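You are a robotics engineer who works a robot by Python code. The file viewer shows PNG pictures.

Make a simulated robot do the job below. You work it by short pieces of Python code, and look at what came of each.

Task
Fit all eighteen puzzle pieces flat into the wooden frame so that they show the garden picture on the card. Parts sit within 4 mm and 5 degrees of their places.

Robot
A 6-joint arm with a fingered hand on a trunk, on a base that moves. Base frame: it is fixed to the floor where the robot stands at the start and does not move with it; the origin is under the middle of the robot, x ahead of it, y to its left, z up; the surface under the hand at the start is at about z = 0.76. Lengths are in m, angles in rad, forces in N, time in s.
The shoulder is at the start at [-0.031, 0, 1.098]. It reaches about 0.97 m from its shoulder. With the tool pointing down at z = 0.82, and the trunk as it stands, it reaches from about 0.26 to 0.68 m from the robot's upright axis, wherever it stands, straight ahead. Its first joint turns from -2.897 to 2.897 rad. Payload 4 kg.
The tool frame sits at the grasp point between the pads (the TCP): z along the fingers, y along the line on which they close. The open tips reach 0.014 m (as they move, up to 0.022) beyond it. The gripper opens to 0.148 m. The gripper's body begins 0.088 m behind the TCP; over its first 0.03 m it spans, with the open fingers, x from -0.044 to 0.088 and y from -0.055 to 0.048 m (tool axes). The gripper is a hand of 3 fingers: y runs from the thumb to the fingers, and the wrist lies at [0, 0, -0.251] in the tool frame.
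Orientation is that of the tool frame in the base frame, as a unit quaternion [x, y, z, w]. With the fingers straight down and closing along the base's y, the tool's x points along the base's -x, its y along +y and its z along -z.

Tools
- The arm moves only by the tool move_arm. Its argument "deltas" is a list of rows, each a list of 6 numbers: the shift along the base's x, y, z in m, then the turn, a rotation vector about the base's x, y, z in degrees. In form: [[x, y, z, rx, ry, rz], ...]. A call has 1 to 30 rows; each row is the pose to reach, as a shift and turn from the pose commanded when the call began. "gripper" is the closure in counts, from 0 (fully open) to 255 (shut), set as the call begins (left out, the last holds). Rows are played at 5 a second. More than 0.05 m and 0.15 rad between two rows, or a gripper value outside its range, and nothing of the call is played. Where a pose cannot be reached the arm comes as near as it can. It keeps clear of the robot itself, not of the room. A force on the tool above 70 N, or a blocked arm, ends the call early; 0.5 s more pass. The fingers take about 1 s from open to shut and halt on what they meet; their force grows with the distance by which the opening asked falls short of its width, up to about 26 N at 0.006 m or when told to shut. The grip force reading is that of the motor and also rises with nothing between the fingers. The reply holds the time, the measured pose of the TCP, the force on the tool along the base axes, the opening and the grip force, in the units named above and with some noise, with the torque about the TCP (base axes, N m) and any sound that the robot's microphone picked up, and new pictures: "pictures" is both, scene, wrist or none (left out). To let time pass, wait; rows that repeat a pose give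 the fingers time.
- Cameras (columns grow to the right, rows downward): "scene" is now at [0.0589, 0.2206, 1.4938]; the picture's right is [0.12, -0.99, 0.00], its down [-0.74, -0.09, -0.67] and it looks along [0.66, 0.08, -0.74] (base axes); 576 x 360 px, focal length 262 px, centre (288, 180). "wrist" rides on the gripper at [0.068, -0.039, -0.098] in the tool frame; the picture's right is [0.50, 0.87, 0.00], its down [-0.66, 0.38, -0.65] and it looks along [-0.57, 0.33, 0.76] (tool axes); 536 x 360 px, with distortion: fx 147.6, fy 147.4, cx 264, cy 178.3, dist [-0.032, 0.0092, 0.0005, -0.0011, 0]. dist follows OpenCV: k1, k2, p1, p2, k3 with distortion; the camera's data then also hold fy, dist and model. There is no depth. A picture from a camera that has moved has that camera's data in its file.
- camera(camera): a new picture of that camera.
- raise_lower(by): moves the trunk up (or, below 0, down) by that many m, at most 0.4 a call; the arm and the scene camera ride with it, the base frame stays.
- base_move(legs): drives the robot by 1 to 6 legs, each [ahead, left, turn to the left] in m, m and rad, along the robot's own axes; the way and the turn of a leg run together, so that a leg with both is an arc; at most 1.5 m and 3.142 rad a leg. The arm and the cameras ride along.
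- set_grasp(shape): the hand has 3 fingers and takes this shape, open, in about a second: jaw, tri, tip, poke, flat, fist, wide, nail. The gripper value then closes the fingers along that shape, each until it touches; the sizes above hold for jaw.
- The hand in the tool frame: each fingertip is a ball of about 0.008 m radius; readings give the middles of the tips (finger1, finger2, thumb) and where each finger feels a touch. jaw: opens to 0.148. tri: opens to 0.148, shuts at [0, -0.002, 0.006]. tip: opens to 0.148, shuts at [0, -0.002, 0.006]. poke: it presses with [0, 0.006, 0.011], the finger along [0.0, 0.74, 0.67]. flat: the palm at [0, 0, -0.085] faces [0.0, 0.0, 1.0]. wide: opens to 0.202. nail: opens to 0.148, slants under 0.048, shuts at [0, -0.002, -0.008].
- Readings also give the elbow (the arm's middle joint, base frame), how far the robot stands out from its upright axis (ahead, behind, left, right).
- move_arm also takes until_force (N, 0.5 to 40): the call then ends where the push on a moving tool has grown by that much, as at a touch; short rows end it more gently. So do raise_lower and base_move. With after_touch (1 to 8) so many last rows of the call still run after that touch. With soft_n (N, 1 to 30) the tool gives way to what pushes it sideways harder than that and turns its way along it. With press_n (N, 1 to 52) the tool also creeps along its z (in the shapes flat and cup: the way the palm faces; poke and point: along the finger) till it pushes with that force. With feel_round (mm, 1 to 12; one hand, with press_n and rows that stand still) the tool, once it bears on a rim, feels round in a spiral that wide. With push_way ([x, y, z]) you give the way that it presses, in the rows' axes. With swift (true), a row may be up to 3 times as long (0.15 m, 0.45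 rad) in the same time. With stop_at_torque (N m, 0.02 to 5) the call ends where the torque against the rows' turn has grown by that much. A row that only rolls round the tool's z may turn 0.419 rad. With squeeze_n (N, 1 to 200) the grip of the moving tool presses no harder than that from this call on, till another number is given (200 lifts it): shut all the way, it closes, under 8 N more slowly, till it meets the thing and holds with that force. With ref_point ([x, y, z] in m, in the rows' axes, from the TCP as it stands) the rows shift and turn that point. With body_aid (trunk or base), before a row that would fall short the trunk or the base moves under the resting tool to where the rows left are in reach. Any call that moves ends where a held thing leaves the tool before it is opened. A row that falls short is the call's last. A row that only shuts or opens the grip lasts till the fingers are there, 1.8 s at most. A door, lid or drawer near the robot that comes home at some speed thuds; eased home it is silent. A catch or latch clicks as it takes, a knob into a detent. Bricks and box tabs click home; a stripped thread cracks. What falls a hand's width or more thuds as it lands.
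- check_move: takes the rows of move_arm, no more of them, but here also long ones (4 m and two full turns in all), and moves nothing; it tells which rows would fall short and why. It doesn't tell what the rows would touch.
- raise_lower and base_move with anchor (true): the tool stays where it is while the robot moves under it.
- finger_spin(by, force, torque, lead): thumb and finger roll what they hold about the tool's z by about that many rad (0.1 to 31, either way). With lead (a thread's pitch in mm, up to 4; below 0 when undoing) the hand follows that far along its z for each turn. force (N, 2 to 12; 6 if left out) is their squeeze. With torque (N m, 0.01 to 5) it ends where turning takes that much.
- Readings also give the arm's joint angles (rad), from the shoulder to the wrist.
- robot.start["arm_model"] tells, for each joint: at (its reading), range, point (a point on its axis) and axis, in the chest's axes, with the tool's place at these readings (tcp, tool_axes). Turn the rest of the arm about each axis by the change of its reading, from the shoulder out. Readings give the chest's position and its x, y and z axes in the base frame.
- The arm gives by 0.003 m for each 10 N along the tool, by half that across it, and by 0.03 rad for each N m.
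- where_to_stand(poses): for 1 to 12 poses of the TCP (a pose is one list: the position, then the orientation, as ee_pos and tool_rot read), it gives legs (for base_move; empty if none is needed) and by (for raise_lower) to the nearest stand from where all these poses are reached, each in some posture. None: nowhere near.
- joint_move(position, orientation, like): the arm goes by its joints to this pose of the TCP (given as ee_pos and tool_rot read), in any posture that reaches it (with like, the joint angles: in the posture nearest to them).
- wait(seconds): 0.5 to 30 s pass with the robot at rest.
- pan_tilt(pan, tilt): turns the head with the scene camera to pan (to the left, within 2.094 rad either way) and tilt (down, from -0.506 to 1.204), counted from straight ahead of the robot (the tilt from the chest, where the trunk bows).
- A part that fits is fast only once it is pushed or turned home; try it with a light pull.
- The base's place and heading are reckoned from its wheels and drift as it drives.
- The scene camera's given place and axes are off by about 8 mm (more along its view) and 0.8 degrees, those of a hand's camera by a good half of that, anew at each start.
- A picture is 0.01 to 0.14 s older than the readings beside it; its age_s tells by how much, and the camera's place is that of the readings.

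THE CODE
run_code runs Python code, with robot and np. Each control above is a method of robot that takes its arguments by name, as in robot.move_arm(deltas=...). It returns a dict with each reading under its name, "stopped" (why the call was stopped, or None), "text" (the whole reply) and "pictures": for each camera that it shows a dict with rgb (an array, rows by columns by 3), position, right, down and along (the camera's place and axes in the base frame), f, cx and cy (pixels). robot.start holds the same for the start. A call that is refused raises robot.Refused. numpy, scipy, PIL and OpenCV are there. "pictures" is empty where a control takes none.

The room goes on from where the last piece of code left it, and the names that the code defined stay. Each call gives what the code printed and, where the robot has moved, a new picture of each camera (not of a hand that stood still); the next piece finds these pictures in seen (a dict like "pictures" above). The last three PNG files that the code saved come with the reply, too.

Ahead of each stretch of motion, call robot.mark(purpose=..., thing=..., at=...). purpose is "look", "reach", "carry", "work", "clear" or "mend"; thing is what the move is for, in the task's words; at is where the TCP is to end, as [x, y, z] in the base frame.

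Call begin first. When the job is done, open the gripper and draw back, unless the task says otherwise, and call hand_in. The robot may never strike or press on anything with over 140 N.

Request:
begin()

```text
The code runs in /workdir/runs/start0.
clock: 0.0
ee_pos: [0.3962, -0.1449, 1.0871]
tool_rot: [-0.001, 1.0, 0.001, 0.0]
ft_force: [-0.1, -0.5, -0.1]
wrist_torque: [0.0, 0.03, 0.01]
finger_gap: 0.1478
grip_force: 0.0
shape: jaw
fingertips: [[0.0711, 0.04, 0.0063], [-0.0723, 0.0405, 0.0065], [0.0001, -0.0811, 0.0059]]
joint angles: [0.361, 0.087, 0.0, 1.785, 0.061, 1.126, -1.953]
elbow: [0.0907, -0.0256, 1.4511]
trunk travel left (down, up): [-0.25, 0.067]
robot x, y, heading: [0.0029, -0.0007, 0.001]
stands out: [0.479, 0.293, 0.333, 0.26]
chest position: [-0.061, 0.0002, 1.1025]
chest axes: [[0.988, 0.0, -0.1541], [0.0, 1.0, 0.0], [0.1541, 0.0, 0.988]]
head pan, tilt: [0.124, 0.838]
at 0 s; pictures: scene, wrist
```

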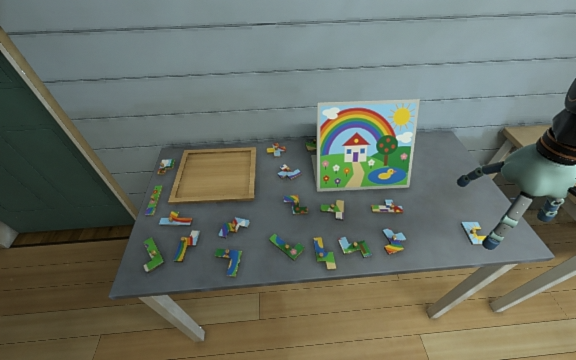

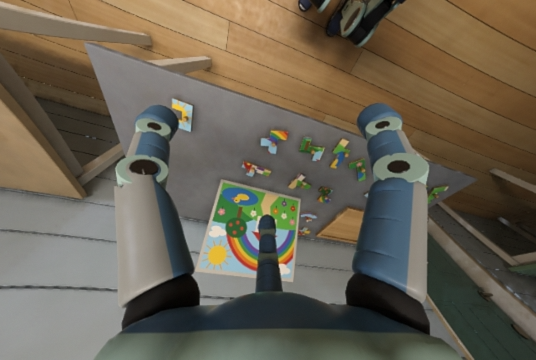

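```python
import numpy as np, cv2, time
from PIL import Image
s=robot.start
for k,v in s.items():
    if k not in('pictures','text'): print(k,v)
for c,p in s['pictures'].items():
    print(c,{k:v for k,v in p.items() if k!='rgb'})
im=s['pictures']['scene']['rgb']
Image.fromarray(im[85:305,100:520]).resize((420*4,220*4),Image.LANCZOS).save('a.png')
im=s['pictures']['wrist']['rgb']
Image.fromarray(im).resize((536*3,360*3),Image.LANCZOS).save('b.png')
print([m for m in dir(robot) if not m.startswith('_')])
```

```text
stopped None
clock 0.0
ee_pos [0.3962, -0.1449, 1.0871]
tool_rot [-0.001, 1.0, 0.001, 0.0]
ft_force [-0.1, -0.5, -0.1]
wrist_torque [0.0, 0.03, 0.01]
finger_gap 0.1478
grip_force 0.0
shape jaw
fingertips [[0.0711, 0.04, 0.0063], [-0.0723, 0.0405, 0.0065], [0.0001, -0.0811, 0.0059]]
joint angles [0.361, 0.087, 0.0, 1.785, 0.061, 1.126, -1.953]
elbow [0.0907, -0.0256, 1.4511]
trunk travel left (down, up) [-0.25, 0.067]
robot x, y, heading [0.0029, -0.0007, 0.001]
stands out [0.479, 0.293, 0.333, 0.26]
chest position [-0.061, 0.0002, 1.1025]
chest axes [[0.988, 0.0, -0.1541], [0.0, 1.0, 0.0], [0.1541, 0.0, 0.988]]
head pan, tilt [0.124, 0.838]
arm_model {'at': [0.36093, 0.08692, 0.0, 1.78477, 0.06039, 1.12556, -1.95372], 'range': [[-2.86234, 2.86234], [-1.46608, 2.05949], [0.0, 0.0], [0.03491, 2.56563], [-2.86234, 2.86234], [-2.00713, 2.00713], [-3.00197, 3.00197]], 'point': [[0.03, 0.0, -0.1675], [0.03, 0.0, 0.0], [0.0391, -0.0034, 0.1119], [0.0958, -0.0248, 0.3697], [0.2052, -0.0661, 0.3732], [0.4152, -0.1454, 0.3036], [0.426, -0.1454, 0.2344]], 'axis': [[0.0, 0.0, -1.0], [0.3531, 0.9356, 0.0], [0.0, 0.0, 0.0], [0.3531, 0.9356, 0.0], [0.8936, -0.3372, -0.2964], [0.3691, 0.9276, 0.0576], [0.1543, -0.0001, -0.988]], 'slides': [False, False, False, False, False,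 False, False], 'tcp': [0.4539, -0.1454, 0.0559], 'tool_axes': [[-0.988, -0.0001, -0.1543], [-0.0001, 1.0, -0.0001], [0.1543, -0.0001, -0.988]]}
scene {'position': array([0.0589, 0.2206, 1.4938]), 'right': array([ 0.1229, -0.9924,  0.    ]), 'down': array([-0.7372, -0.0913, -0.6695]), 'along': array([ 0.6644,  0.0823, -0.7428]), 'f': 261.6, 'cx': 288.0, 'cy': 180.0, 'age_s': 0.047}
wrist {'position': array([ 0.3278, -0.1852,  1.1868]), 'right': array([-0.4997,  0.8662, -0.0012]), 'down': array([0.654 , 0.3782, 0.6551]), 'along': array([ 0.5679,  0.3265, -0.7556]), 'f': 147.6, 'cx': 264.0, 'cy': 178.3, 'fy': 147.4, 'dist': array([-0.032 ,  0.0092,  0.0005, -0.0011,  0.    ]), 'model': 'radial', 'age_s': 0.036}
['Refused', 'start']
at 0 s; pictures: a.png, b.png
```

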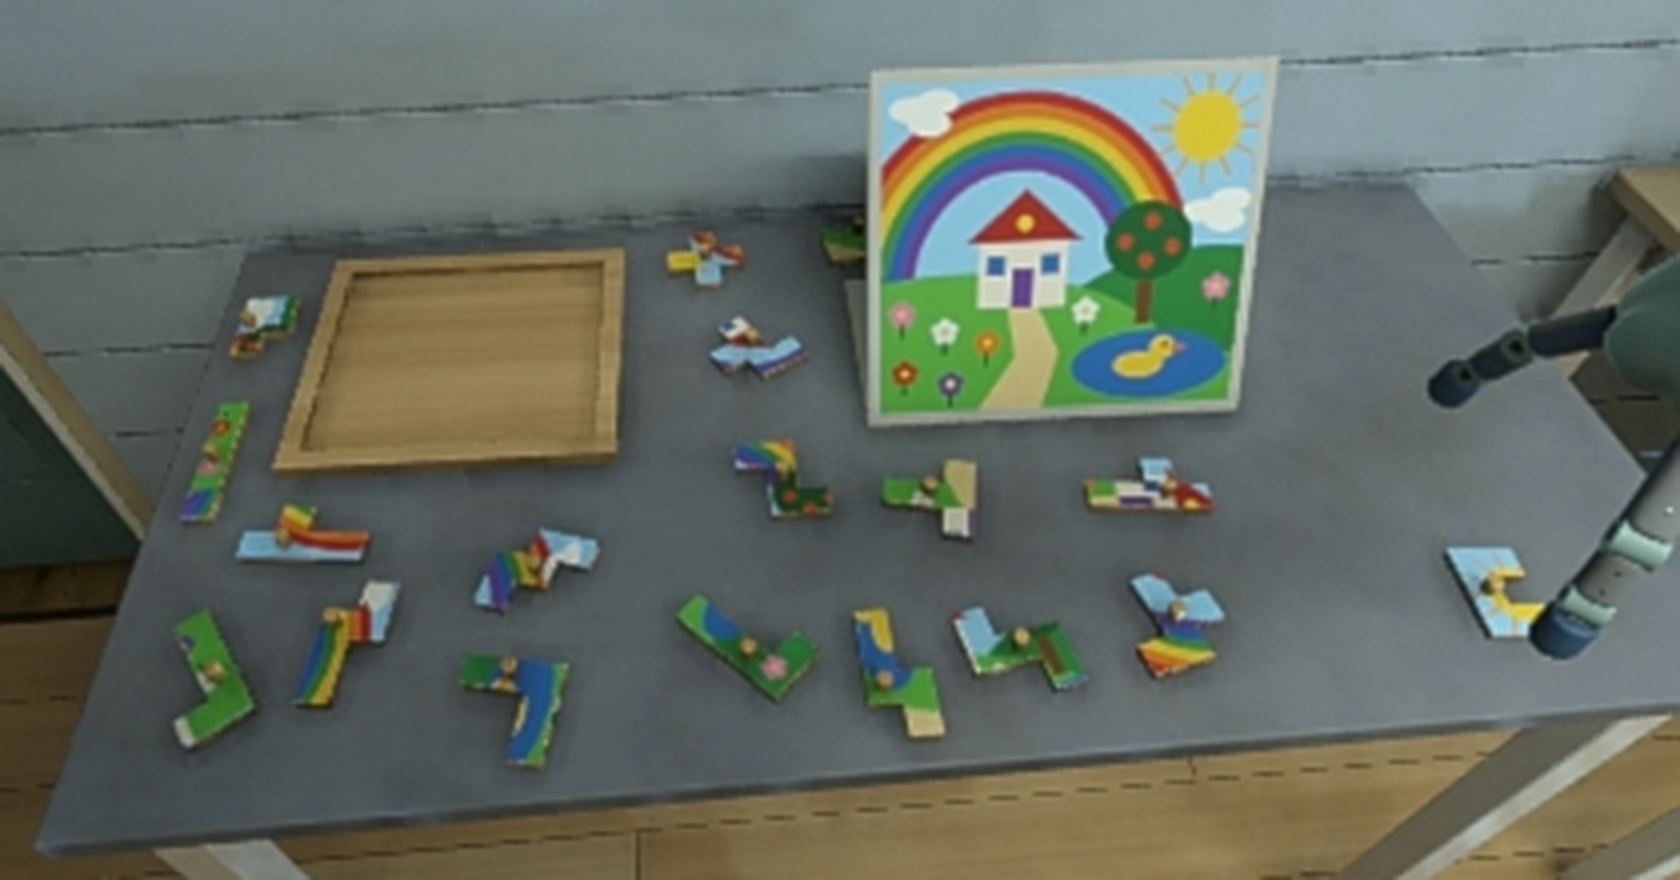

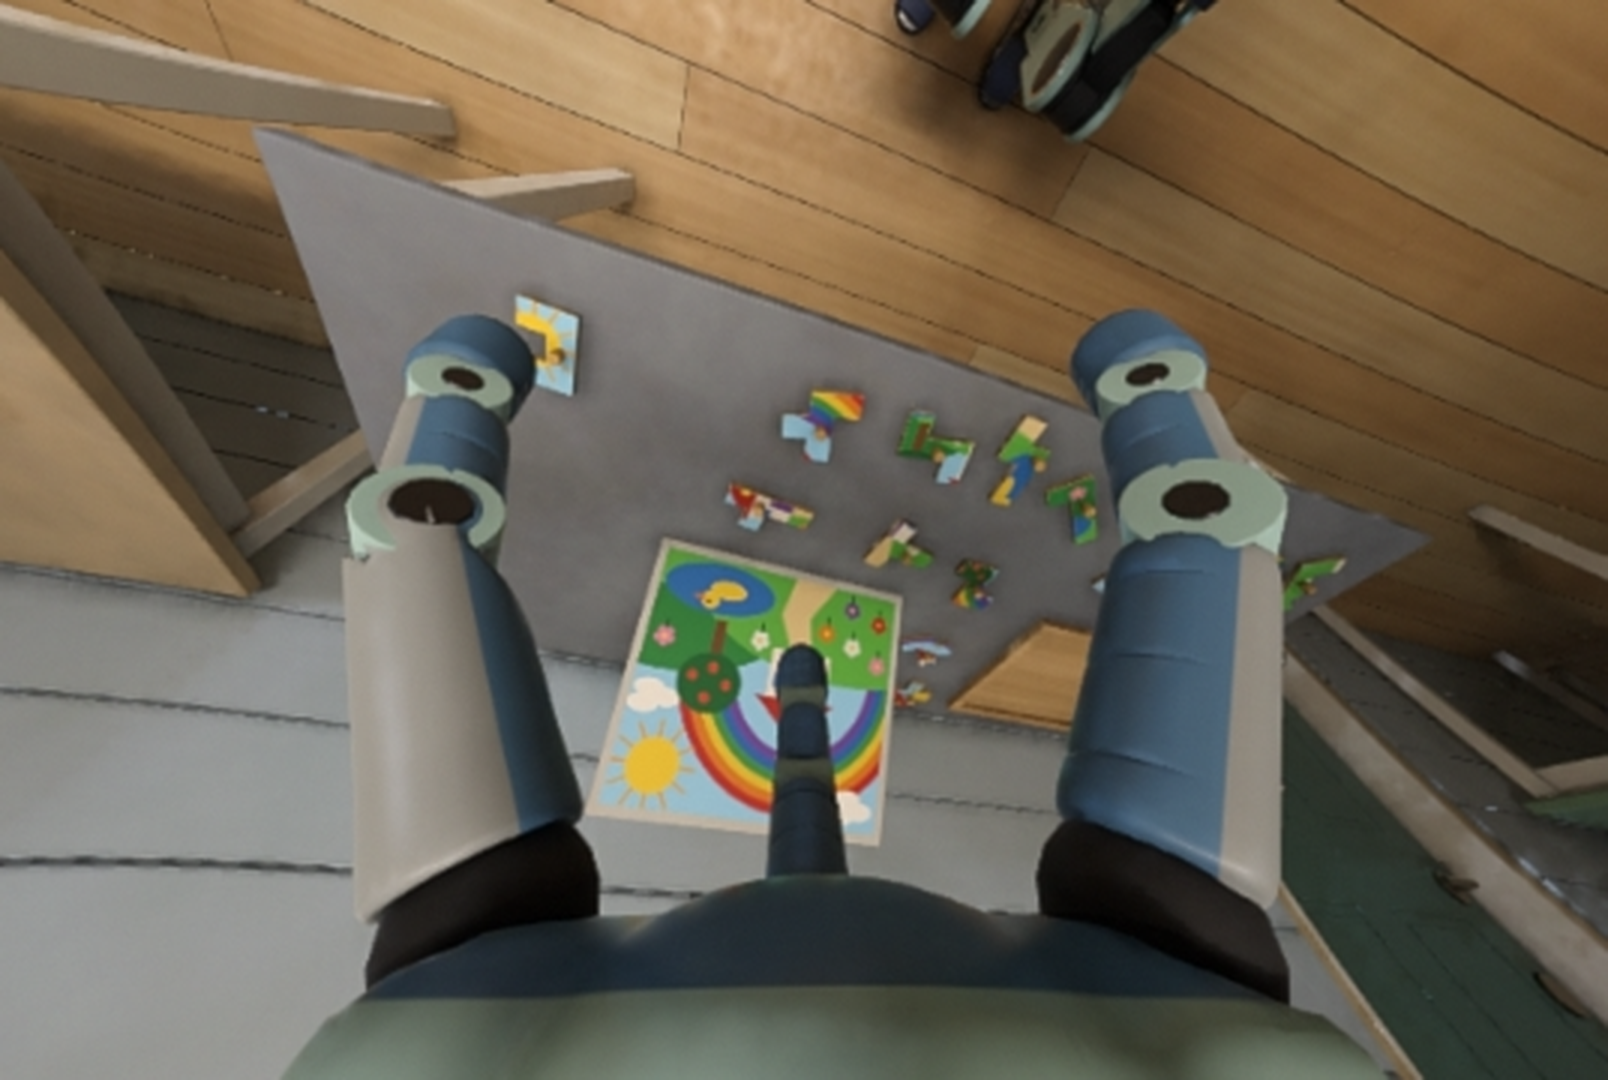

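```python
import pickle, os
def grab(cam,n=8):
    ps=[robot.camera(camera=cam) for _ in range(n)]
    P=dict(ps[-1]['pictures'][cam])
    P['rgb']=np.mean([p['pictures'][cam]['rgb'].astype(np.float32) for p in ps],0)
    P['std']=np.std([p['pictures'][cam]['rgb'].astype(np.float32) for p in ps],0).mean()
    P['reading']={k:v for k,v in ps[-1].items() if k not in('pictures',)}
    return P
def proj(P,X):
    X=np.asarray(X,float); d=X-P['position']
    x=d@P['right']; y=d@P['down']; z=d@P['along']
    x=x/z;y=y/z
    if 'dist' in P:
        k1,k2,p1,p2,k3=P['dist']; r2=x*x+y*y; g=1+k1*r2+k2*r2*r2+k3*r2**3
        x,y=x*g+2*p1*x*y+p2*(r2+2*x*x), y*g+p1*(r2+2*y*y)+2*p2*x*y
    return np.stack([P['f']*x+P['cx'],P.get('fy',P['f'])*y+P['cy']],-1)
def ray(P,uv):
    uv=np.asarray(uv,float)
    x=(uv[...,0]-P['cx'])/P['f']; y=(uv[...,1]-P['cy'])/P.get('fy',P['f'])
    if 'dist' in P:
        k1,k2,p1,p2,k3=P['dist']; xd,yd=x.copy(),y.copy()
        for _ in range(30):
            r2=x*x+y*y; g=1+k1*r2+k2*r2*r2+k3*r2**3
            x,y=(xd-(2*p1*x*y+p2*(r2+2*x*x)))/g,(yd-(p1*(r2+2*y*y)+2*p2*x*y))/g
    return x[...,None]*P['right']+y[...,None]*P['down']+P['along']
def onz(P,uv,z):
    r=ray(P,uv); t=(z-P['position'][2])/r[...,2]
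    return P['position']+t[...,None]*r
def topview(P,x0,x1,y0,y1,z,res=0.001,interp=cv2.INTER_CUBIC):
    xs=np.arange(x1,x0,-res); ys=np.arange(y1,y0,-res)
    X,Y=np.meshgrid(xs,ys,indexing='ij')
    uv=proj(P,np.stack([X,Y,np.full_like(X,z)],-1)).astype(np.float32)
    return cv2.remap(P['rgb'].astype(np.float32),uv[...,0],uv[...,1],interp)
def save(im,n,scale=1):
    im=np.clip(im,0,255).astype(np.uint8)
    if scale!=1: im=cv2.resize(im,None,fx=scale,fy=scale,interpolation=cv2.INTER_CUBIC)
    Image.fromarray(im).save(n)
S0=grab('scene',12); W0=grab('wrist',12)
print(S0['std'],W0['std']); print(S0['reading']); print({k:v for k,v in S0.items() if k not in('rgb','reading')})
tv=topview(S0,0.25,1.1,-0.5,1.0,0.765,0.0008)
for x in np.arange(0.3,1.1,0.1):
    r=int((1.1-x)/0.0008); cv2.line(tv,(0,r),(20,r),(255,255,0),1); cv2.putText(tv,'%.1f'%x,(22,r),0,0.5,(255,255,0))
for y in np.arange(-0.4,1.0,0.1):
    c=int((1.0-y)/0.0008); cv2.line(tv,(c,0),(c,20),(255,255,0),1); cv2.putText(tv,'%.1f'%y,(c,35),0,0.5,(255,255,0))
save(tv,'a.png')
```

```text
0.71630865 3.5545847
{'stopped': None, 'text': 'taken', 'taken': ''}
{'position': array([0.0589, 0.2206, 1.4938]), 'right': array([ 0.1229, -0.9924,  0.    ]), 'down': array([-0.7372, -0.0913, -0.6695]), 'along': array([ 0.6644,  0.0823, -0.7428]), 'f': 261.6, 'cx': 288.0, 'cy': 180.0, 'age_s': 0.047, 'std': np.float32(0.71630865)}
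at 0 s; pictures: a.png
```

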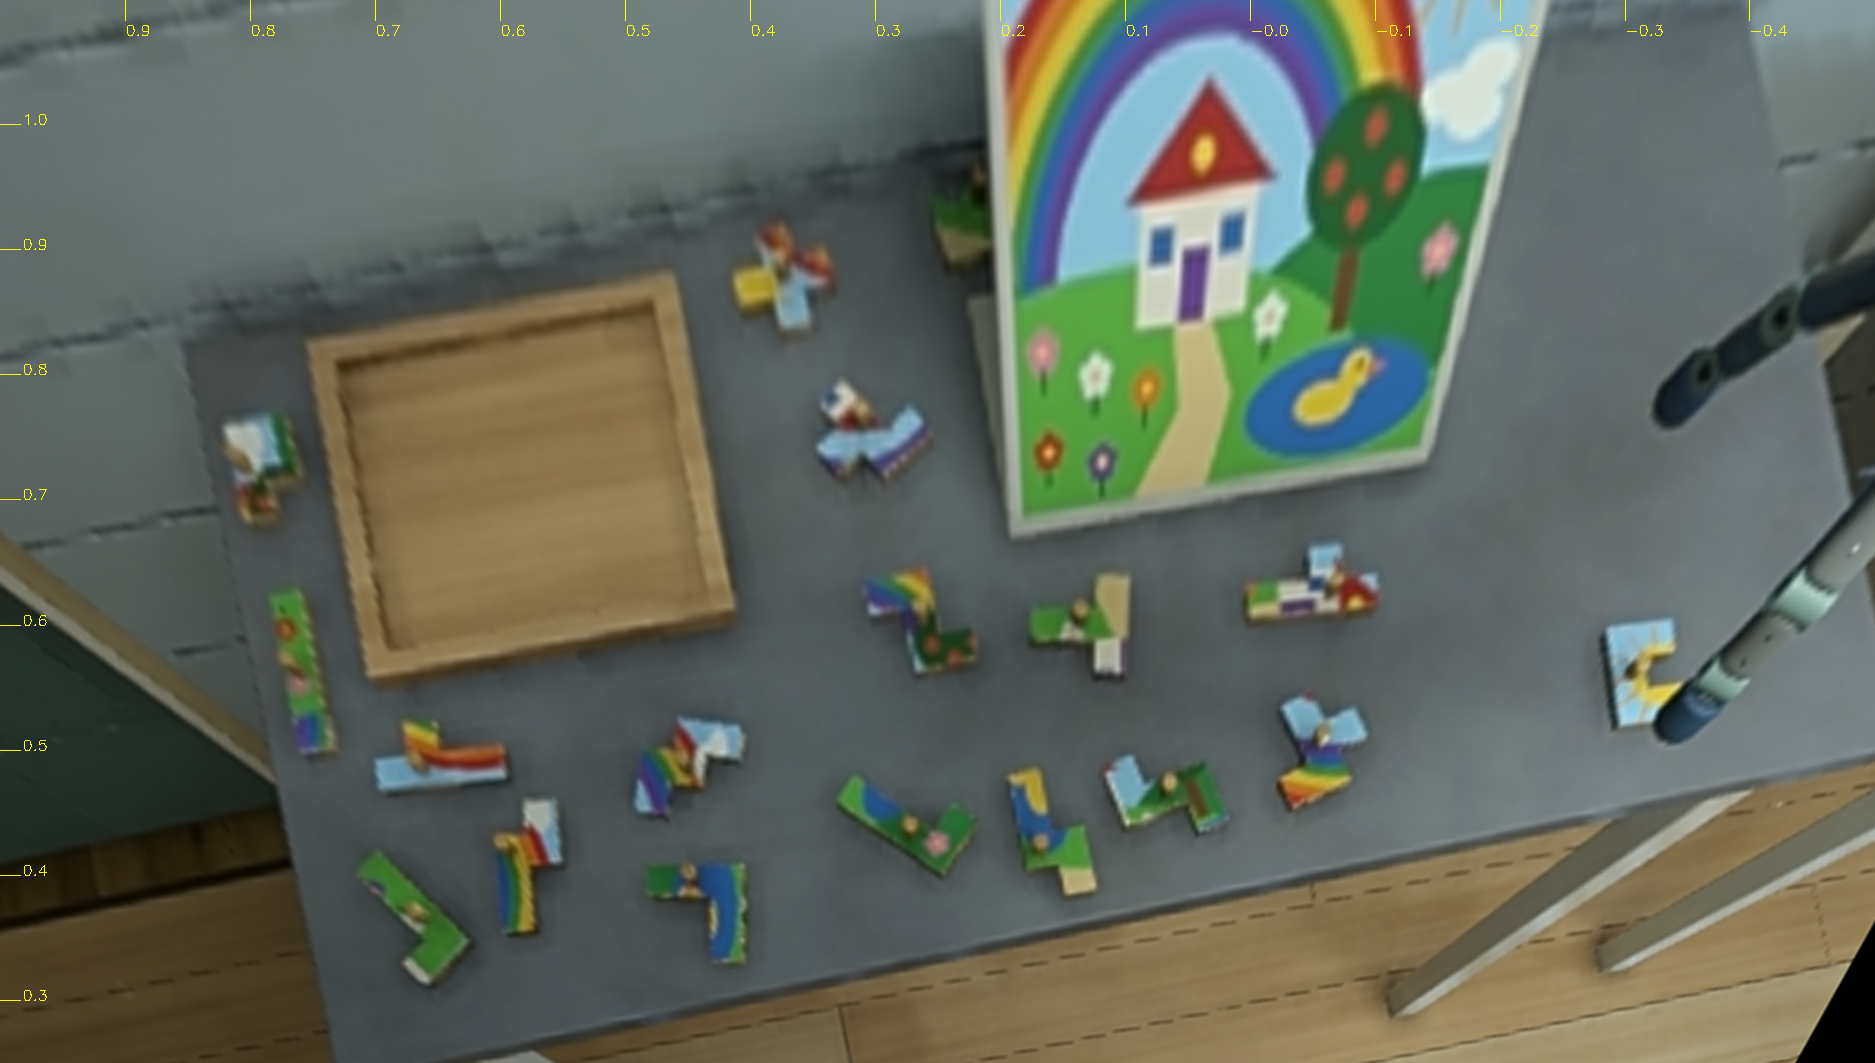

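```python
im=S0['rgb']
crop=im[92:198,308:428]
save(crop,'a.png',10)
tv=topview(S0,0.28,1.0,0.2,0.86,0.77,0.0005,cv2.INTER_LANCZOS4); save(tv*1.3,'b.png')
tv=topview(S0,0.35,0.7,-0.4,0.36,0.77,0.0005,cv2.INTER_LANCZOS4); save(tv*1.3,'c.png')
```

```text
at 0 s; pictures: a.png, b.png, c.png
```

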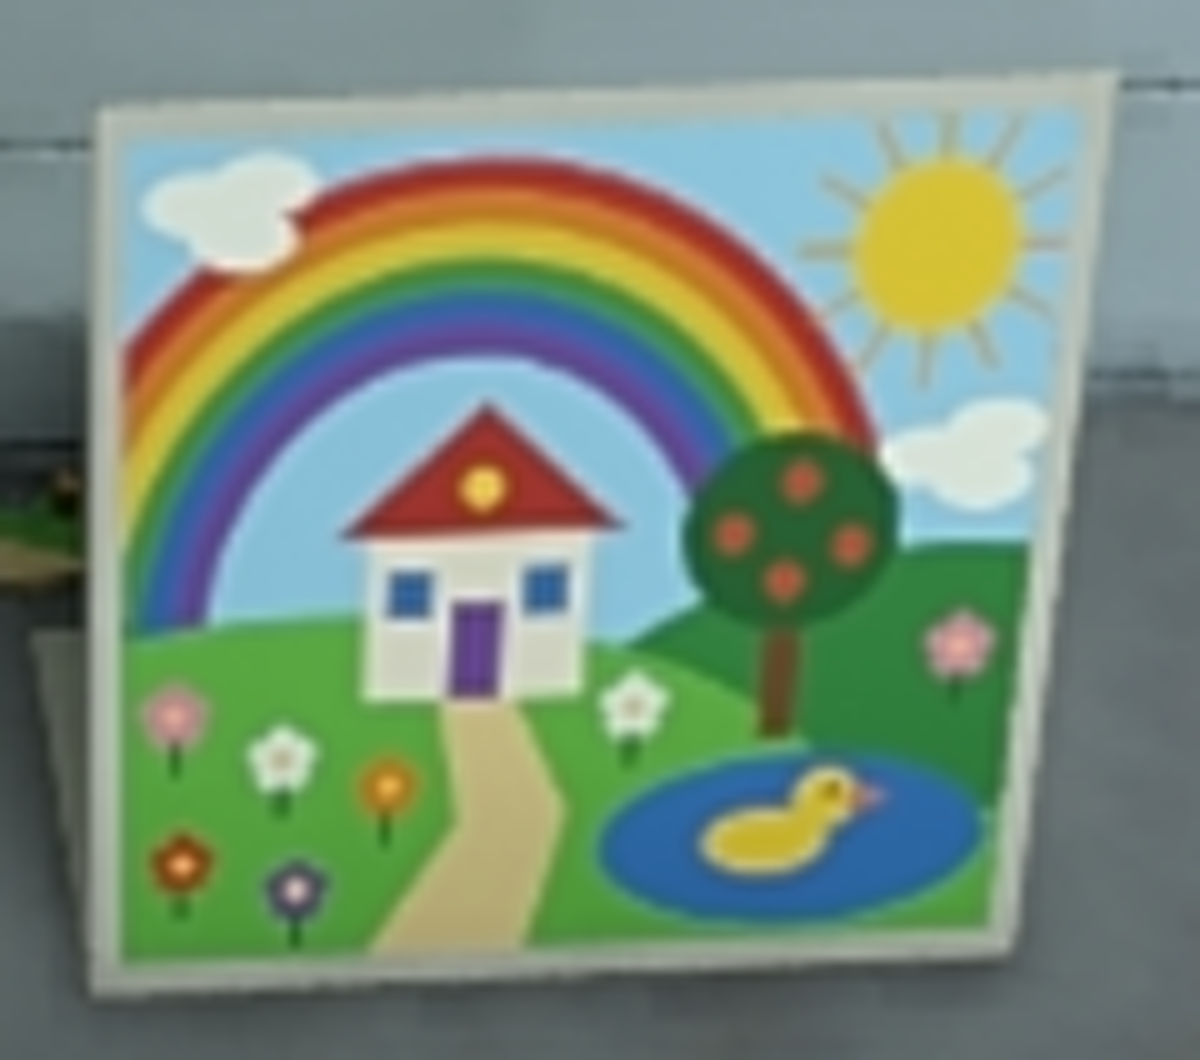

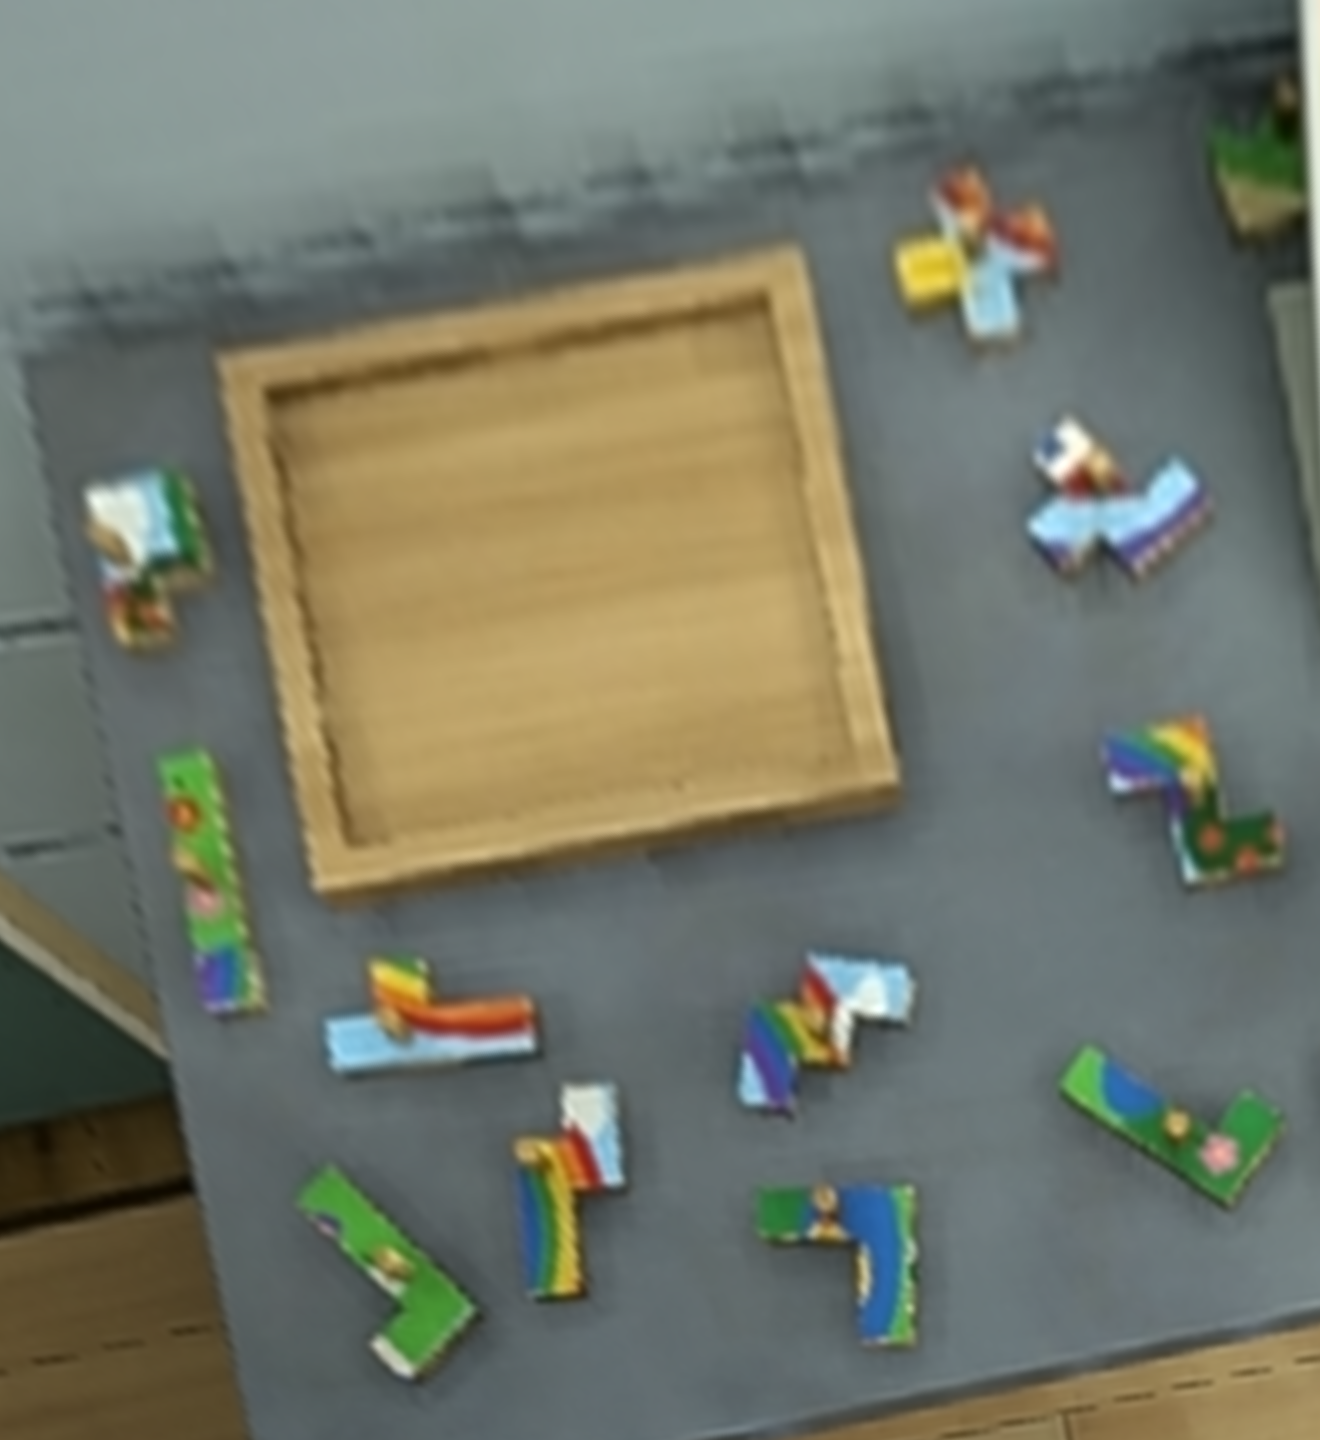

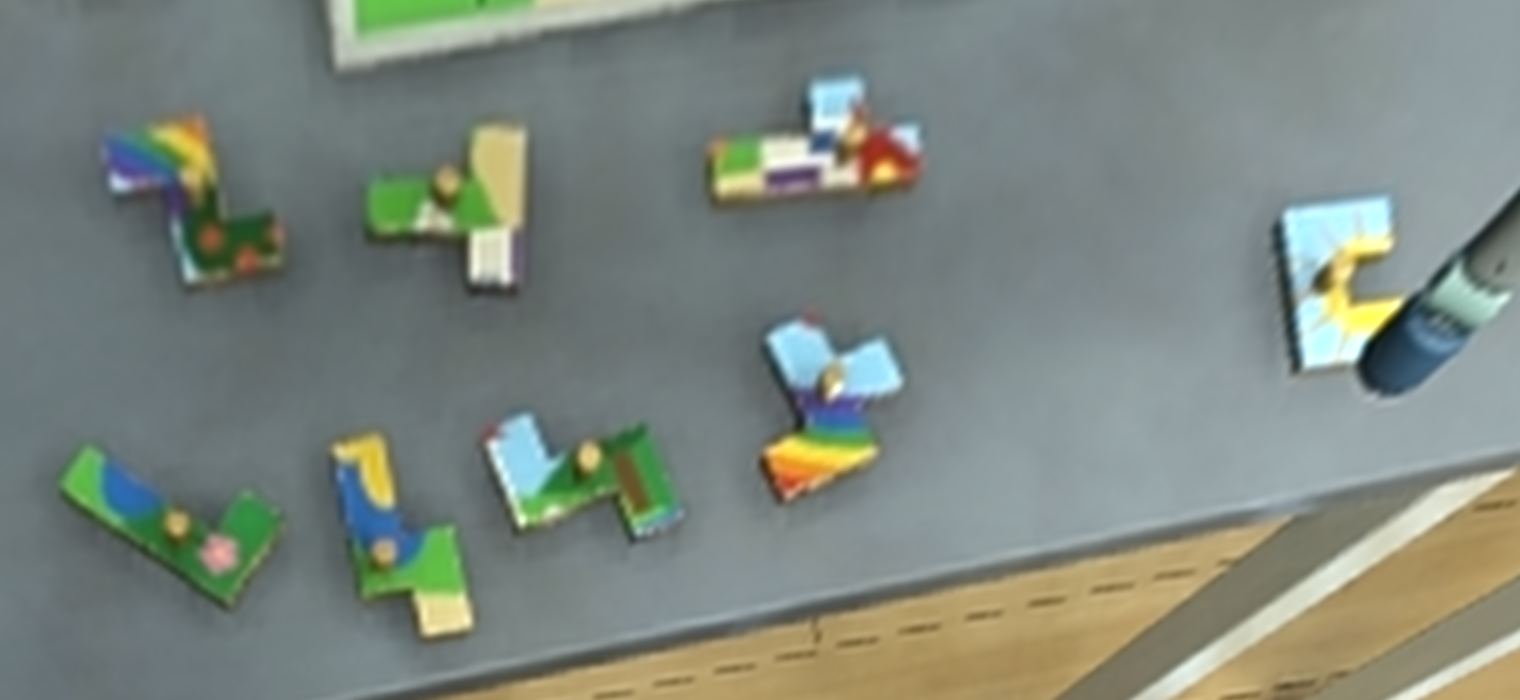

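```python
cor=np.array([[124,143],[1090,103],[988,926],[120,963]],float)
cor=(cor+0.5)/10-0.5+[308,92]
CP=100
H=cv2.getPerspectiveTransform(np.float32([[0,0],[10*CP,0],[10*CP,9*CP],[0,9*CP]])-0.5,np.float32(cor))
ref=cv2.warpPerspective(S0['rgb'],H,(10*CP,9*CP),flags=cv2.INTER_LANCZOS4|cv2.WARP_INVERSE_MAP)
g=ref.copy()
for i in range(11): cv2.line(g,(i*CP,0),(i*CP,9*CP),(0,0,0),1); cv2.putText(g,str(i),(i*CP+40,15),0,0.6,(0,0,0),2)
for i in range(10): cv2.line(g,(0,i*CP),(10*CP,i*CP),(0,0,0),1); cv2.putText(g,str(i),(3,i*CP+55),0,0.6,(0,0,0),2)
save(g,'a.png')
from scipy.spatial.transform import Rotation as Rot
def qdown(yaw): return (Rot.from_euler('z',yaw)*Rot.from_quat([0,1,0,0])).as_quat()
for name,pts in {'frame':[[0.80,0.72],[0.85,0.49],[0.60,0.68],[0.63,0.45]],'hidden':[[0.94,0.21]],'X':[[0.88,0.37]],'U':[[0.56,-0.31]],'L':[[0.36,0.66]]}.items():
    r=robot.where_to_stand(poses=[[p[0],p[1],0.79,*qdown(0.2)] for p in pts]); print(name,r)
```

```text
frame {'stopped': None, 'text': 'legs: [[0.3, 0.375, 0.0]]\nby: -0.2', 'legs': [[0.3, 0.375, 0.0]], 'by': -0.2, 'pictures': {}}
hidden {'stopped': None, 'text': 'legs: [[0.375, 0.075, 0.0]]\nby: -0.2', 'legs': [[0.375, 0.075, 0.0]], 'by': -0.2, 'pictures': {}}
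X {'stopped': None, 'text': 'legs: [[0.375, 0.15, 0.0], [0.0, 0.0, 0.262]]\nby: -0.2', 'legs': [[0.375, 0.15, 0.0], [0.0, 0.0, 0.262]], 'by': -0.2, 'pictures': {}}
U {'stopped': None, 'text': 'legs: [[0.075, -0.075, 0.0]]\nby: 0.0', 'legs': [[0.075, -0.075, 0.0]], 'by': 0.0, 'pictures': {}}
L {'stopped': None, 'text': 'legs: [[0.15, 0.15, 0.0]]\nby: 0.0', 'legs': [[0.15, 0.15, 0.0]], 'by': 0.0, 'pictures': {}}
at 0 s; pictures: scene, wrist, a.png
```

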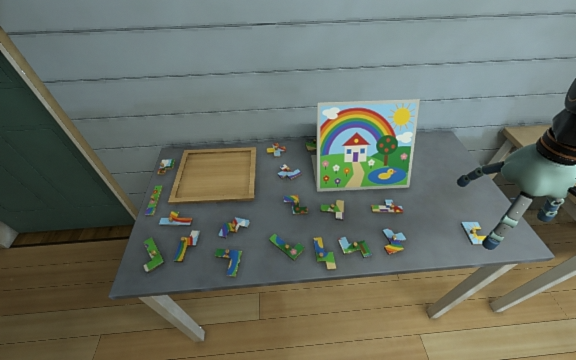

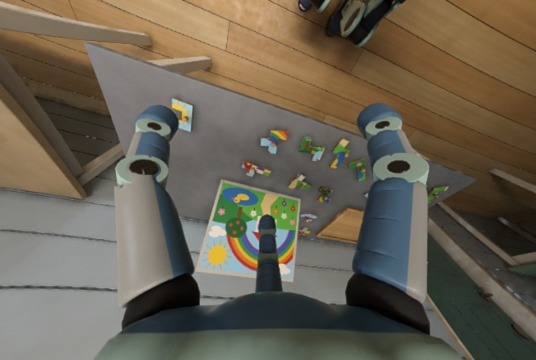

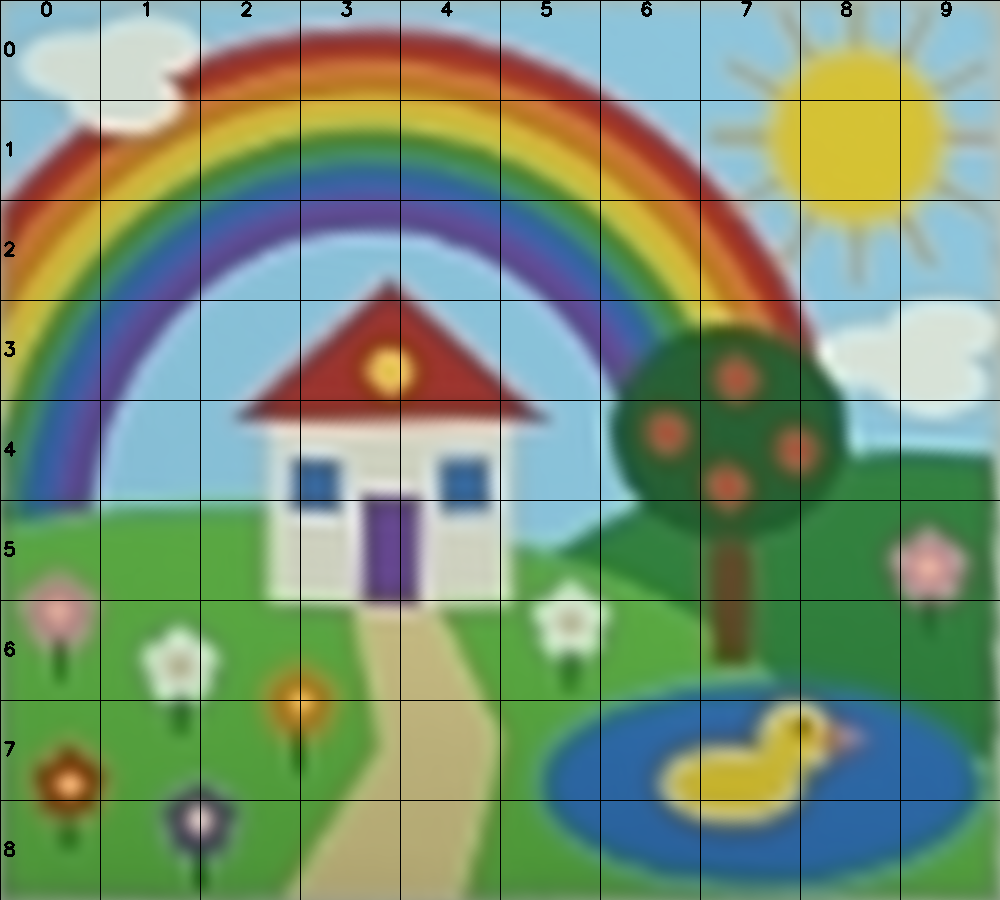

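```python
save(np.clip(W0['rgb'][0:70,270:430]*1.6,0,255),'a.png',8)
for uv in [(360,46),(330,33),(303,10),(403,2),(322,12)]:
    print(uv,onz(W0,np.array(uv,float),0.0).round(3),onz(W0,np.array(uv,float),0.1).round(3))
p0=np.array(s['ee_pos'])
for x in [0.2,0.25,0.3,0.6,0.66,0.68,0.70,0.72,0.75,0.8,0.85]:
    r=robot.check_move(deltas=[[x-p0[0],-p0[1],0.79-p0[2],0,0,0]]); print(x,r['text'])
```

```text
(360, 46) [0.004 0.301 0.   ] [0.031 0.26  0.1  ]
(330, 33) [0.055 0.101 0.   ] [0.078 0.077 0.1  ]
(303, 10) [ 0.065 -0.093  0.   ] [ 0.087 -0.101  0.1  ]
(403, 2) [-0.22   0.348  0.   ] [-0.174  0.303  0.1  ]
(322, 12) [0.018 0.001 0.   ] [ 0.044 -0.014  0.1  ]
0.2 would fall short: row 1 (row 1: joint 3 at its end (1 is at the shoulder); short by 0.09 m and 0.0 rad; the last pose is in reach with the trunk moved by -0.25 m; with body_aid the robot looks for a place from which the rows are in reach)
fingertips at the last pose, as now bent (base frame): [[0.129, 0.041, 0.785], [0.271, 0.041, 0.785], [0.2, -0.082, 0.785]]
0.25 every row is in reach
fingertips at the last pose, as now bent (base frame): [[0.179, 0.041, 0.785], [0.321, 0.041, 0.785], [0.25, -0.082, 0.785]]
0.3 every row is in reach
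fingertips at the last pose, as now bent (base frame): [[0.229, 0.041, 0.785], [0.371, 0.041, 0.785], [0.3, -0.082, 0.785]]
0.6 every row is in reach
fingertips at the last pose, as now bent (base frame): [[0.529, 0.041, 0.785], [0.671, 0.041, 0.785], [0.6, -0.082, 0.785]]
0.66 every row is in reach
fingertips at the last pose, as now bent (base frame): [[0.589, 0.041, 0.785], [0.731, 0.041, 0.785], [0.66, -0.082, 0.785]]
0.68 every row is in reach
fingertips at the last pose, as now bent (base frame): [[0.609, 0.041, 0.785], [0.751, 0.041, 0.785], [0.68, -0.082, 0.785]]
0.7 would fall short: row 1 (row 1: the arm is stretched; short by 0.013 m and 0.0 rad; the last pose is in reach with the trunk moved by 0.05 m; with body_aid the robot looks for a place from which the rows are in reach)
fingertips at the last pose, as now bent (base frame): [[0.629, 0.041, 0.785], [0.771, 0.041, 0.785], [0.7, -0.082, 0.785]]
0.72 would fall short: row 1 (row 1: the arm is stretched; short by 0.039 m and 0.0 rad; no clear posture reaches the last pose from here; it does with the base 0.1 m ahead and 0.0 to the left; it does with the tool turned by [0.0, -0.524, 0.0] rad about the base axes; with body_aid the robot looks for a place from which the rows are in reach)
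fingertips at the last pose, as now bent (base frame): [[0.649, 0.041, 0.785], [0.791, 0.041, 0.785], [0.72, -0.082, 0.785]]
0.75 would fall short: row 1 (row 1: the arm is stretched; short by 0.078 m and 0.0 rad; no clear posture reaches the last pose from here; it does with the base 0.2 m ahead and 0.0 to the left; it does with the tool turned by [0.0, -0.524, 0.0] rad about the base axes; with body_aid the robot looks for a place from which the rows are in reach)
fingertips at the last pose, as now bent (base frame): [[0.679, 0.041, 0.785], [0.821, 0.041, 0.785], [0.75, -0.082, 0.785]]
0.8 would fall short: row 1 (row 1: the arm is stretched; short by 0.14 m and 0.0 rad; no clear posture reaches the last pose from here; it does with the base 0.2 m ahead and 0.0 to the left; with body_aid the robot looks for a place from which the rows are in reach)
fingertips at the last pose, as now bent (base frame): [[0.729, 0.041, 0.785], [0.871, 0.041, 0.785], [0.8, -0.082, 0.785]]
0.85 would fall short: row 1 (row 1: the arm is stretched; short by 0.198 m and 0.0 rad; no clear posture reaches the last pose from here; it does with the base 0.3 m ahead and 0.0 to the left; with body_aid the robot looks for a place from which the rows are in reach)
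fingertips at the last pose, as now bent (base frame): [[0.779, 0.041, 0.785], [0.921, 0.041, 0.785], [0.85, -0.082, 0.785]]
at 0 s; pictures: scene, wrist, a.png
```

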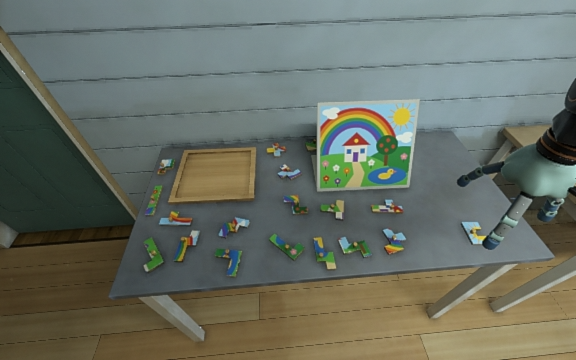

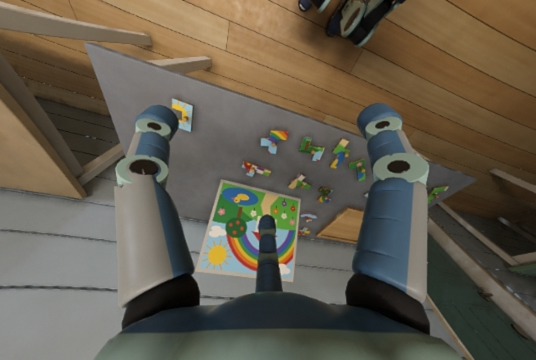

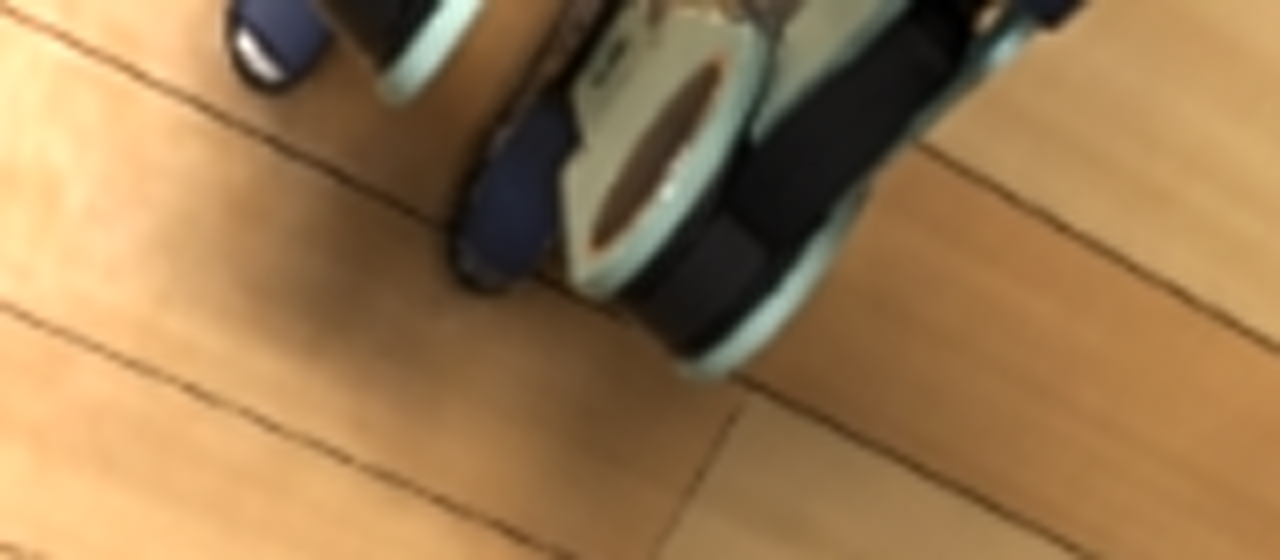

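```python
robot.mark(purpose="look",thing="table edge",at=[0.396,-0.145,1.087])
r=robot.pan_tilt(pan=0.0,tilt=1.204)
print(r['text'])
S1=grab('scene',6)
print({k:v for k,v in S1.items() if k not in('rgb','reading')})
save(S1['rgb']*1.3,'a.png',3)
```

```text
clock: 1.2
ee_pos: [0.3963, -0.1449, 1.0871]
tool_rot: [-0.001, 1.0, 0.001, 0.0]
ft_force: [0.2, -0.7, 0.6]
wrist_torque: [-0.01, -0.02, 0.02]
finger_gap: 0.1478
grip_force: 0.0
shape: jaw
fingertips: [[0.0711, 0.04, 0.0063], [-0.0723, 0.0405, 0.0065], [0.0001, -0.0811, 0.0059]]
joint angles: [0.361, 0.087, 0.0, 1.785, 0.061, 1.126, -1.953]
elbow: [0.0907, -0.0256, 1.4511]
trunk travel left (down, up): [-0.25, 0.067]
robot x, y, heading: [0.0029, -0.0007, 0.001]
stands out: [0.479, 0.293, 0.334, 0.26]
chest position: [-0.061, 0.0002, 1.1025]
chest axes: [[0.988, 0.0, -0.1542], [0.0, 1.0, 0.0], [0.1542, 0.0, 0.988]]
head pan, tilt: [0.002, 1.199]
{'position': array([0.0336, 0.2102, 1.4672]), 'right': array([ 0.0026, -1.    ,  0.    ]), 'down': array([-0.9315, -0.0024, -0.3638]), 'along': array([ 3.638e-01,  9.000e-04, -9.315e-01]), 'f': 261.6, 'cx': 288.0, 'cy': 180.0, 'age_s': 0.055, 'std': np.float32(0.6641268)}
at 1 s; pictures: scene, wrist, a.png
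```

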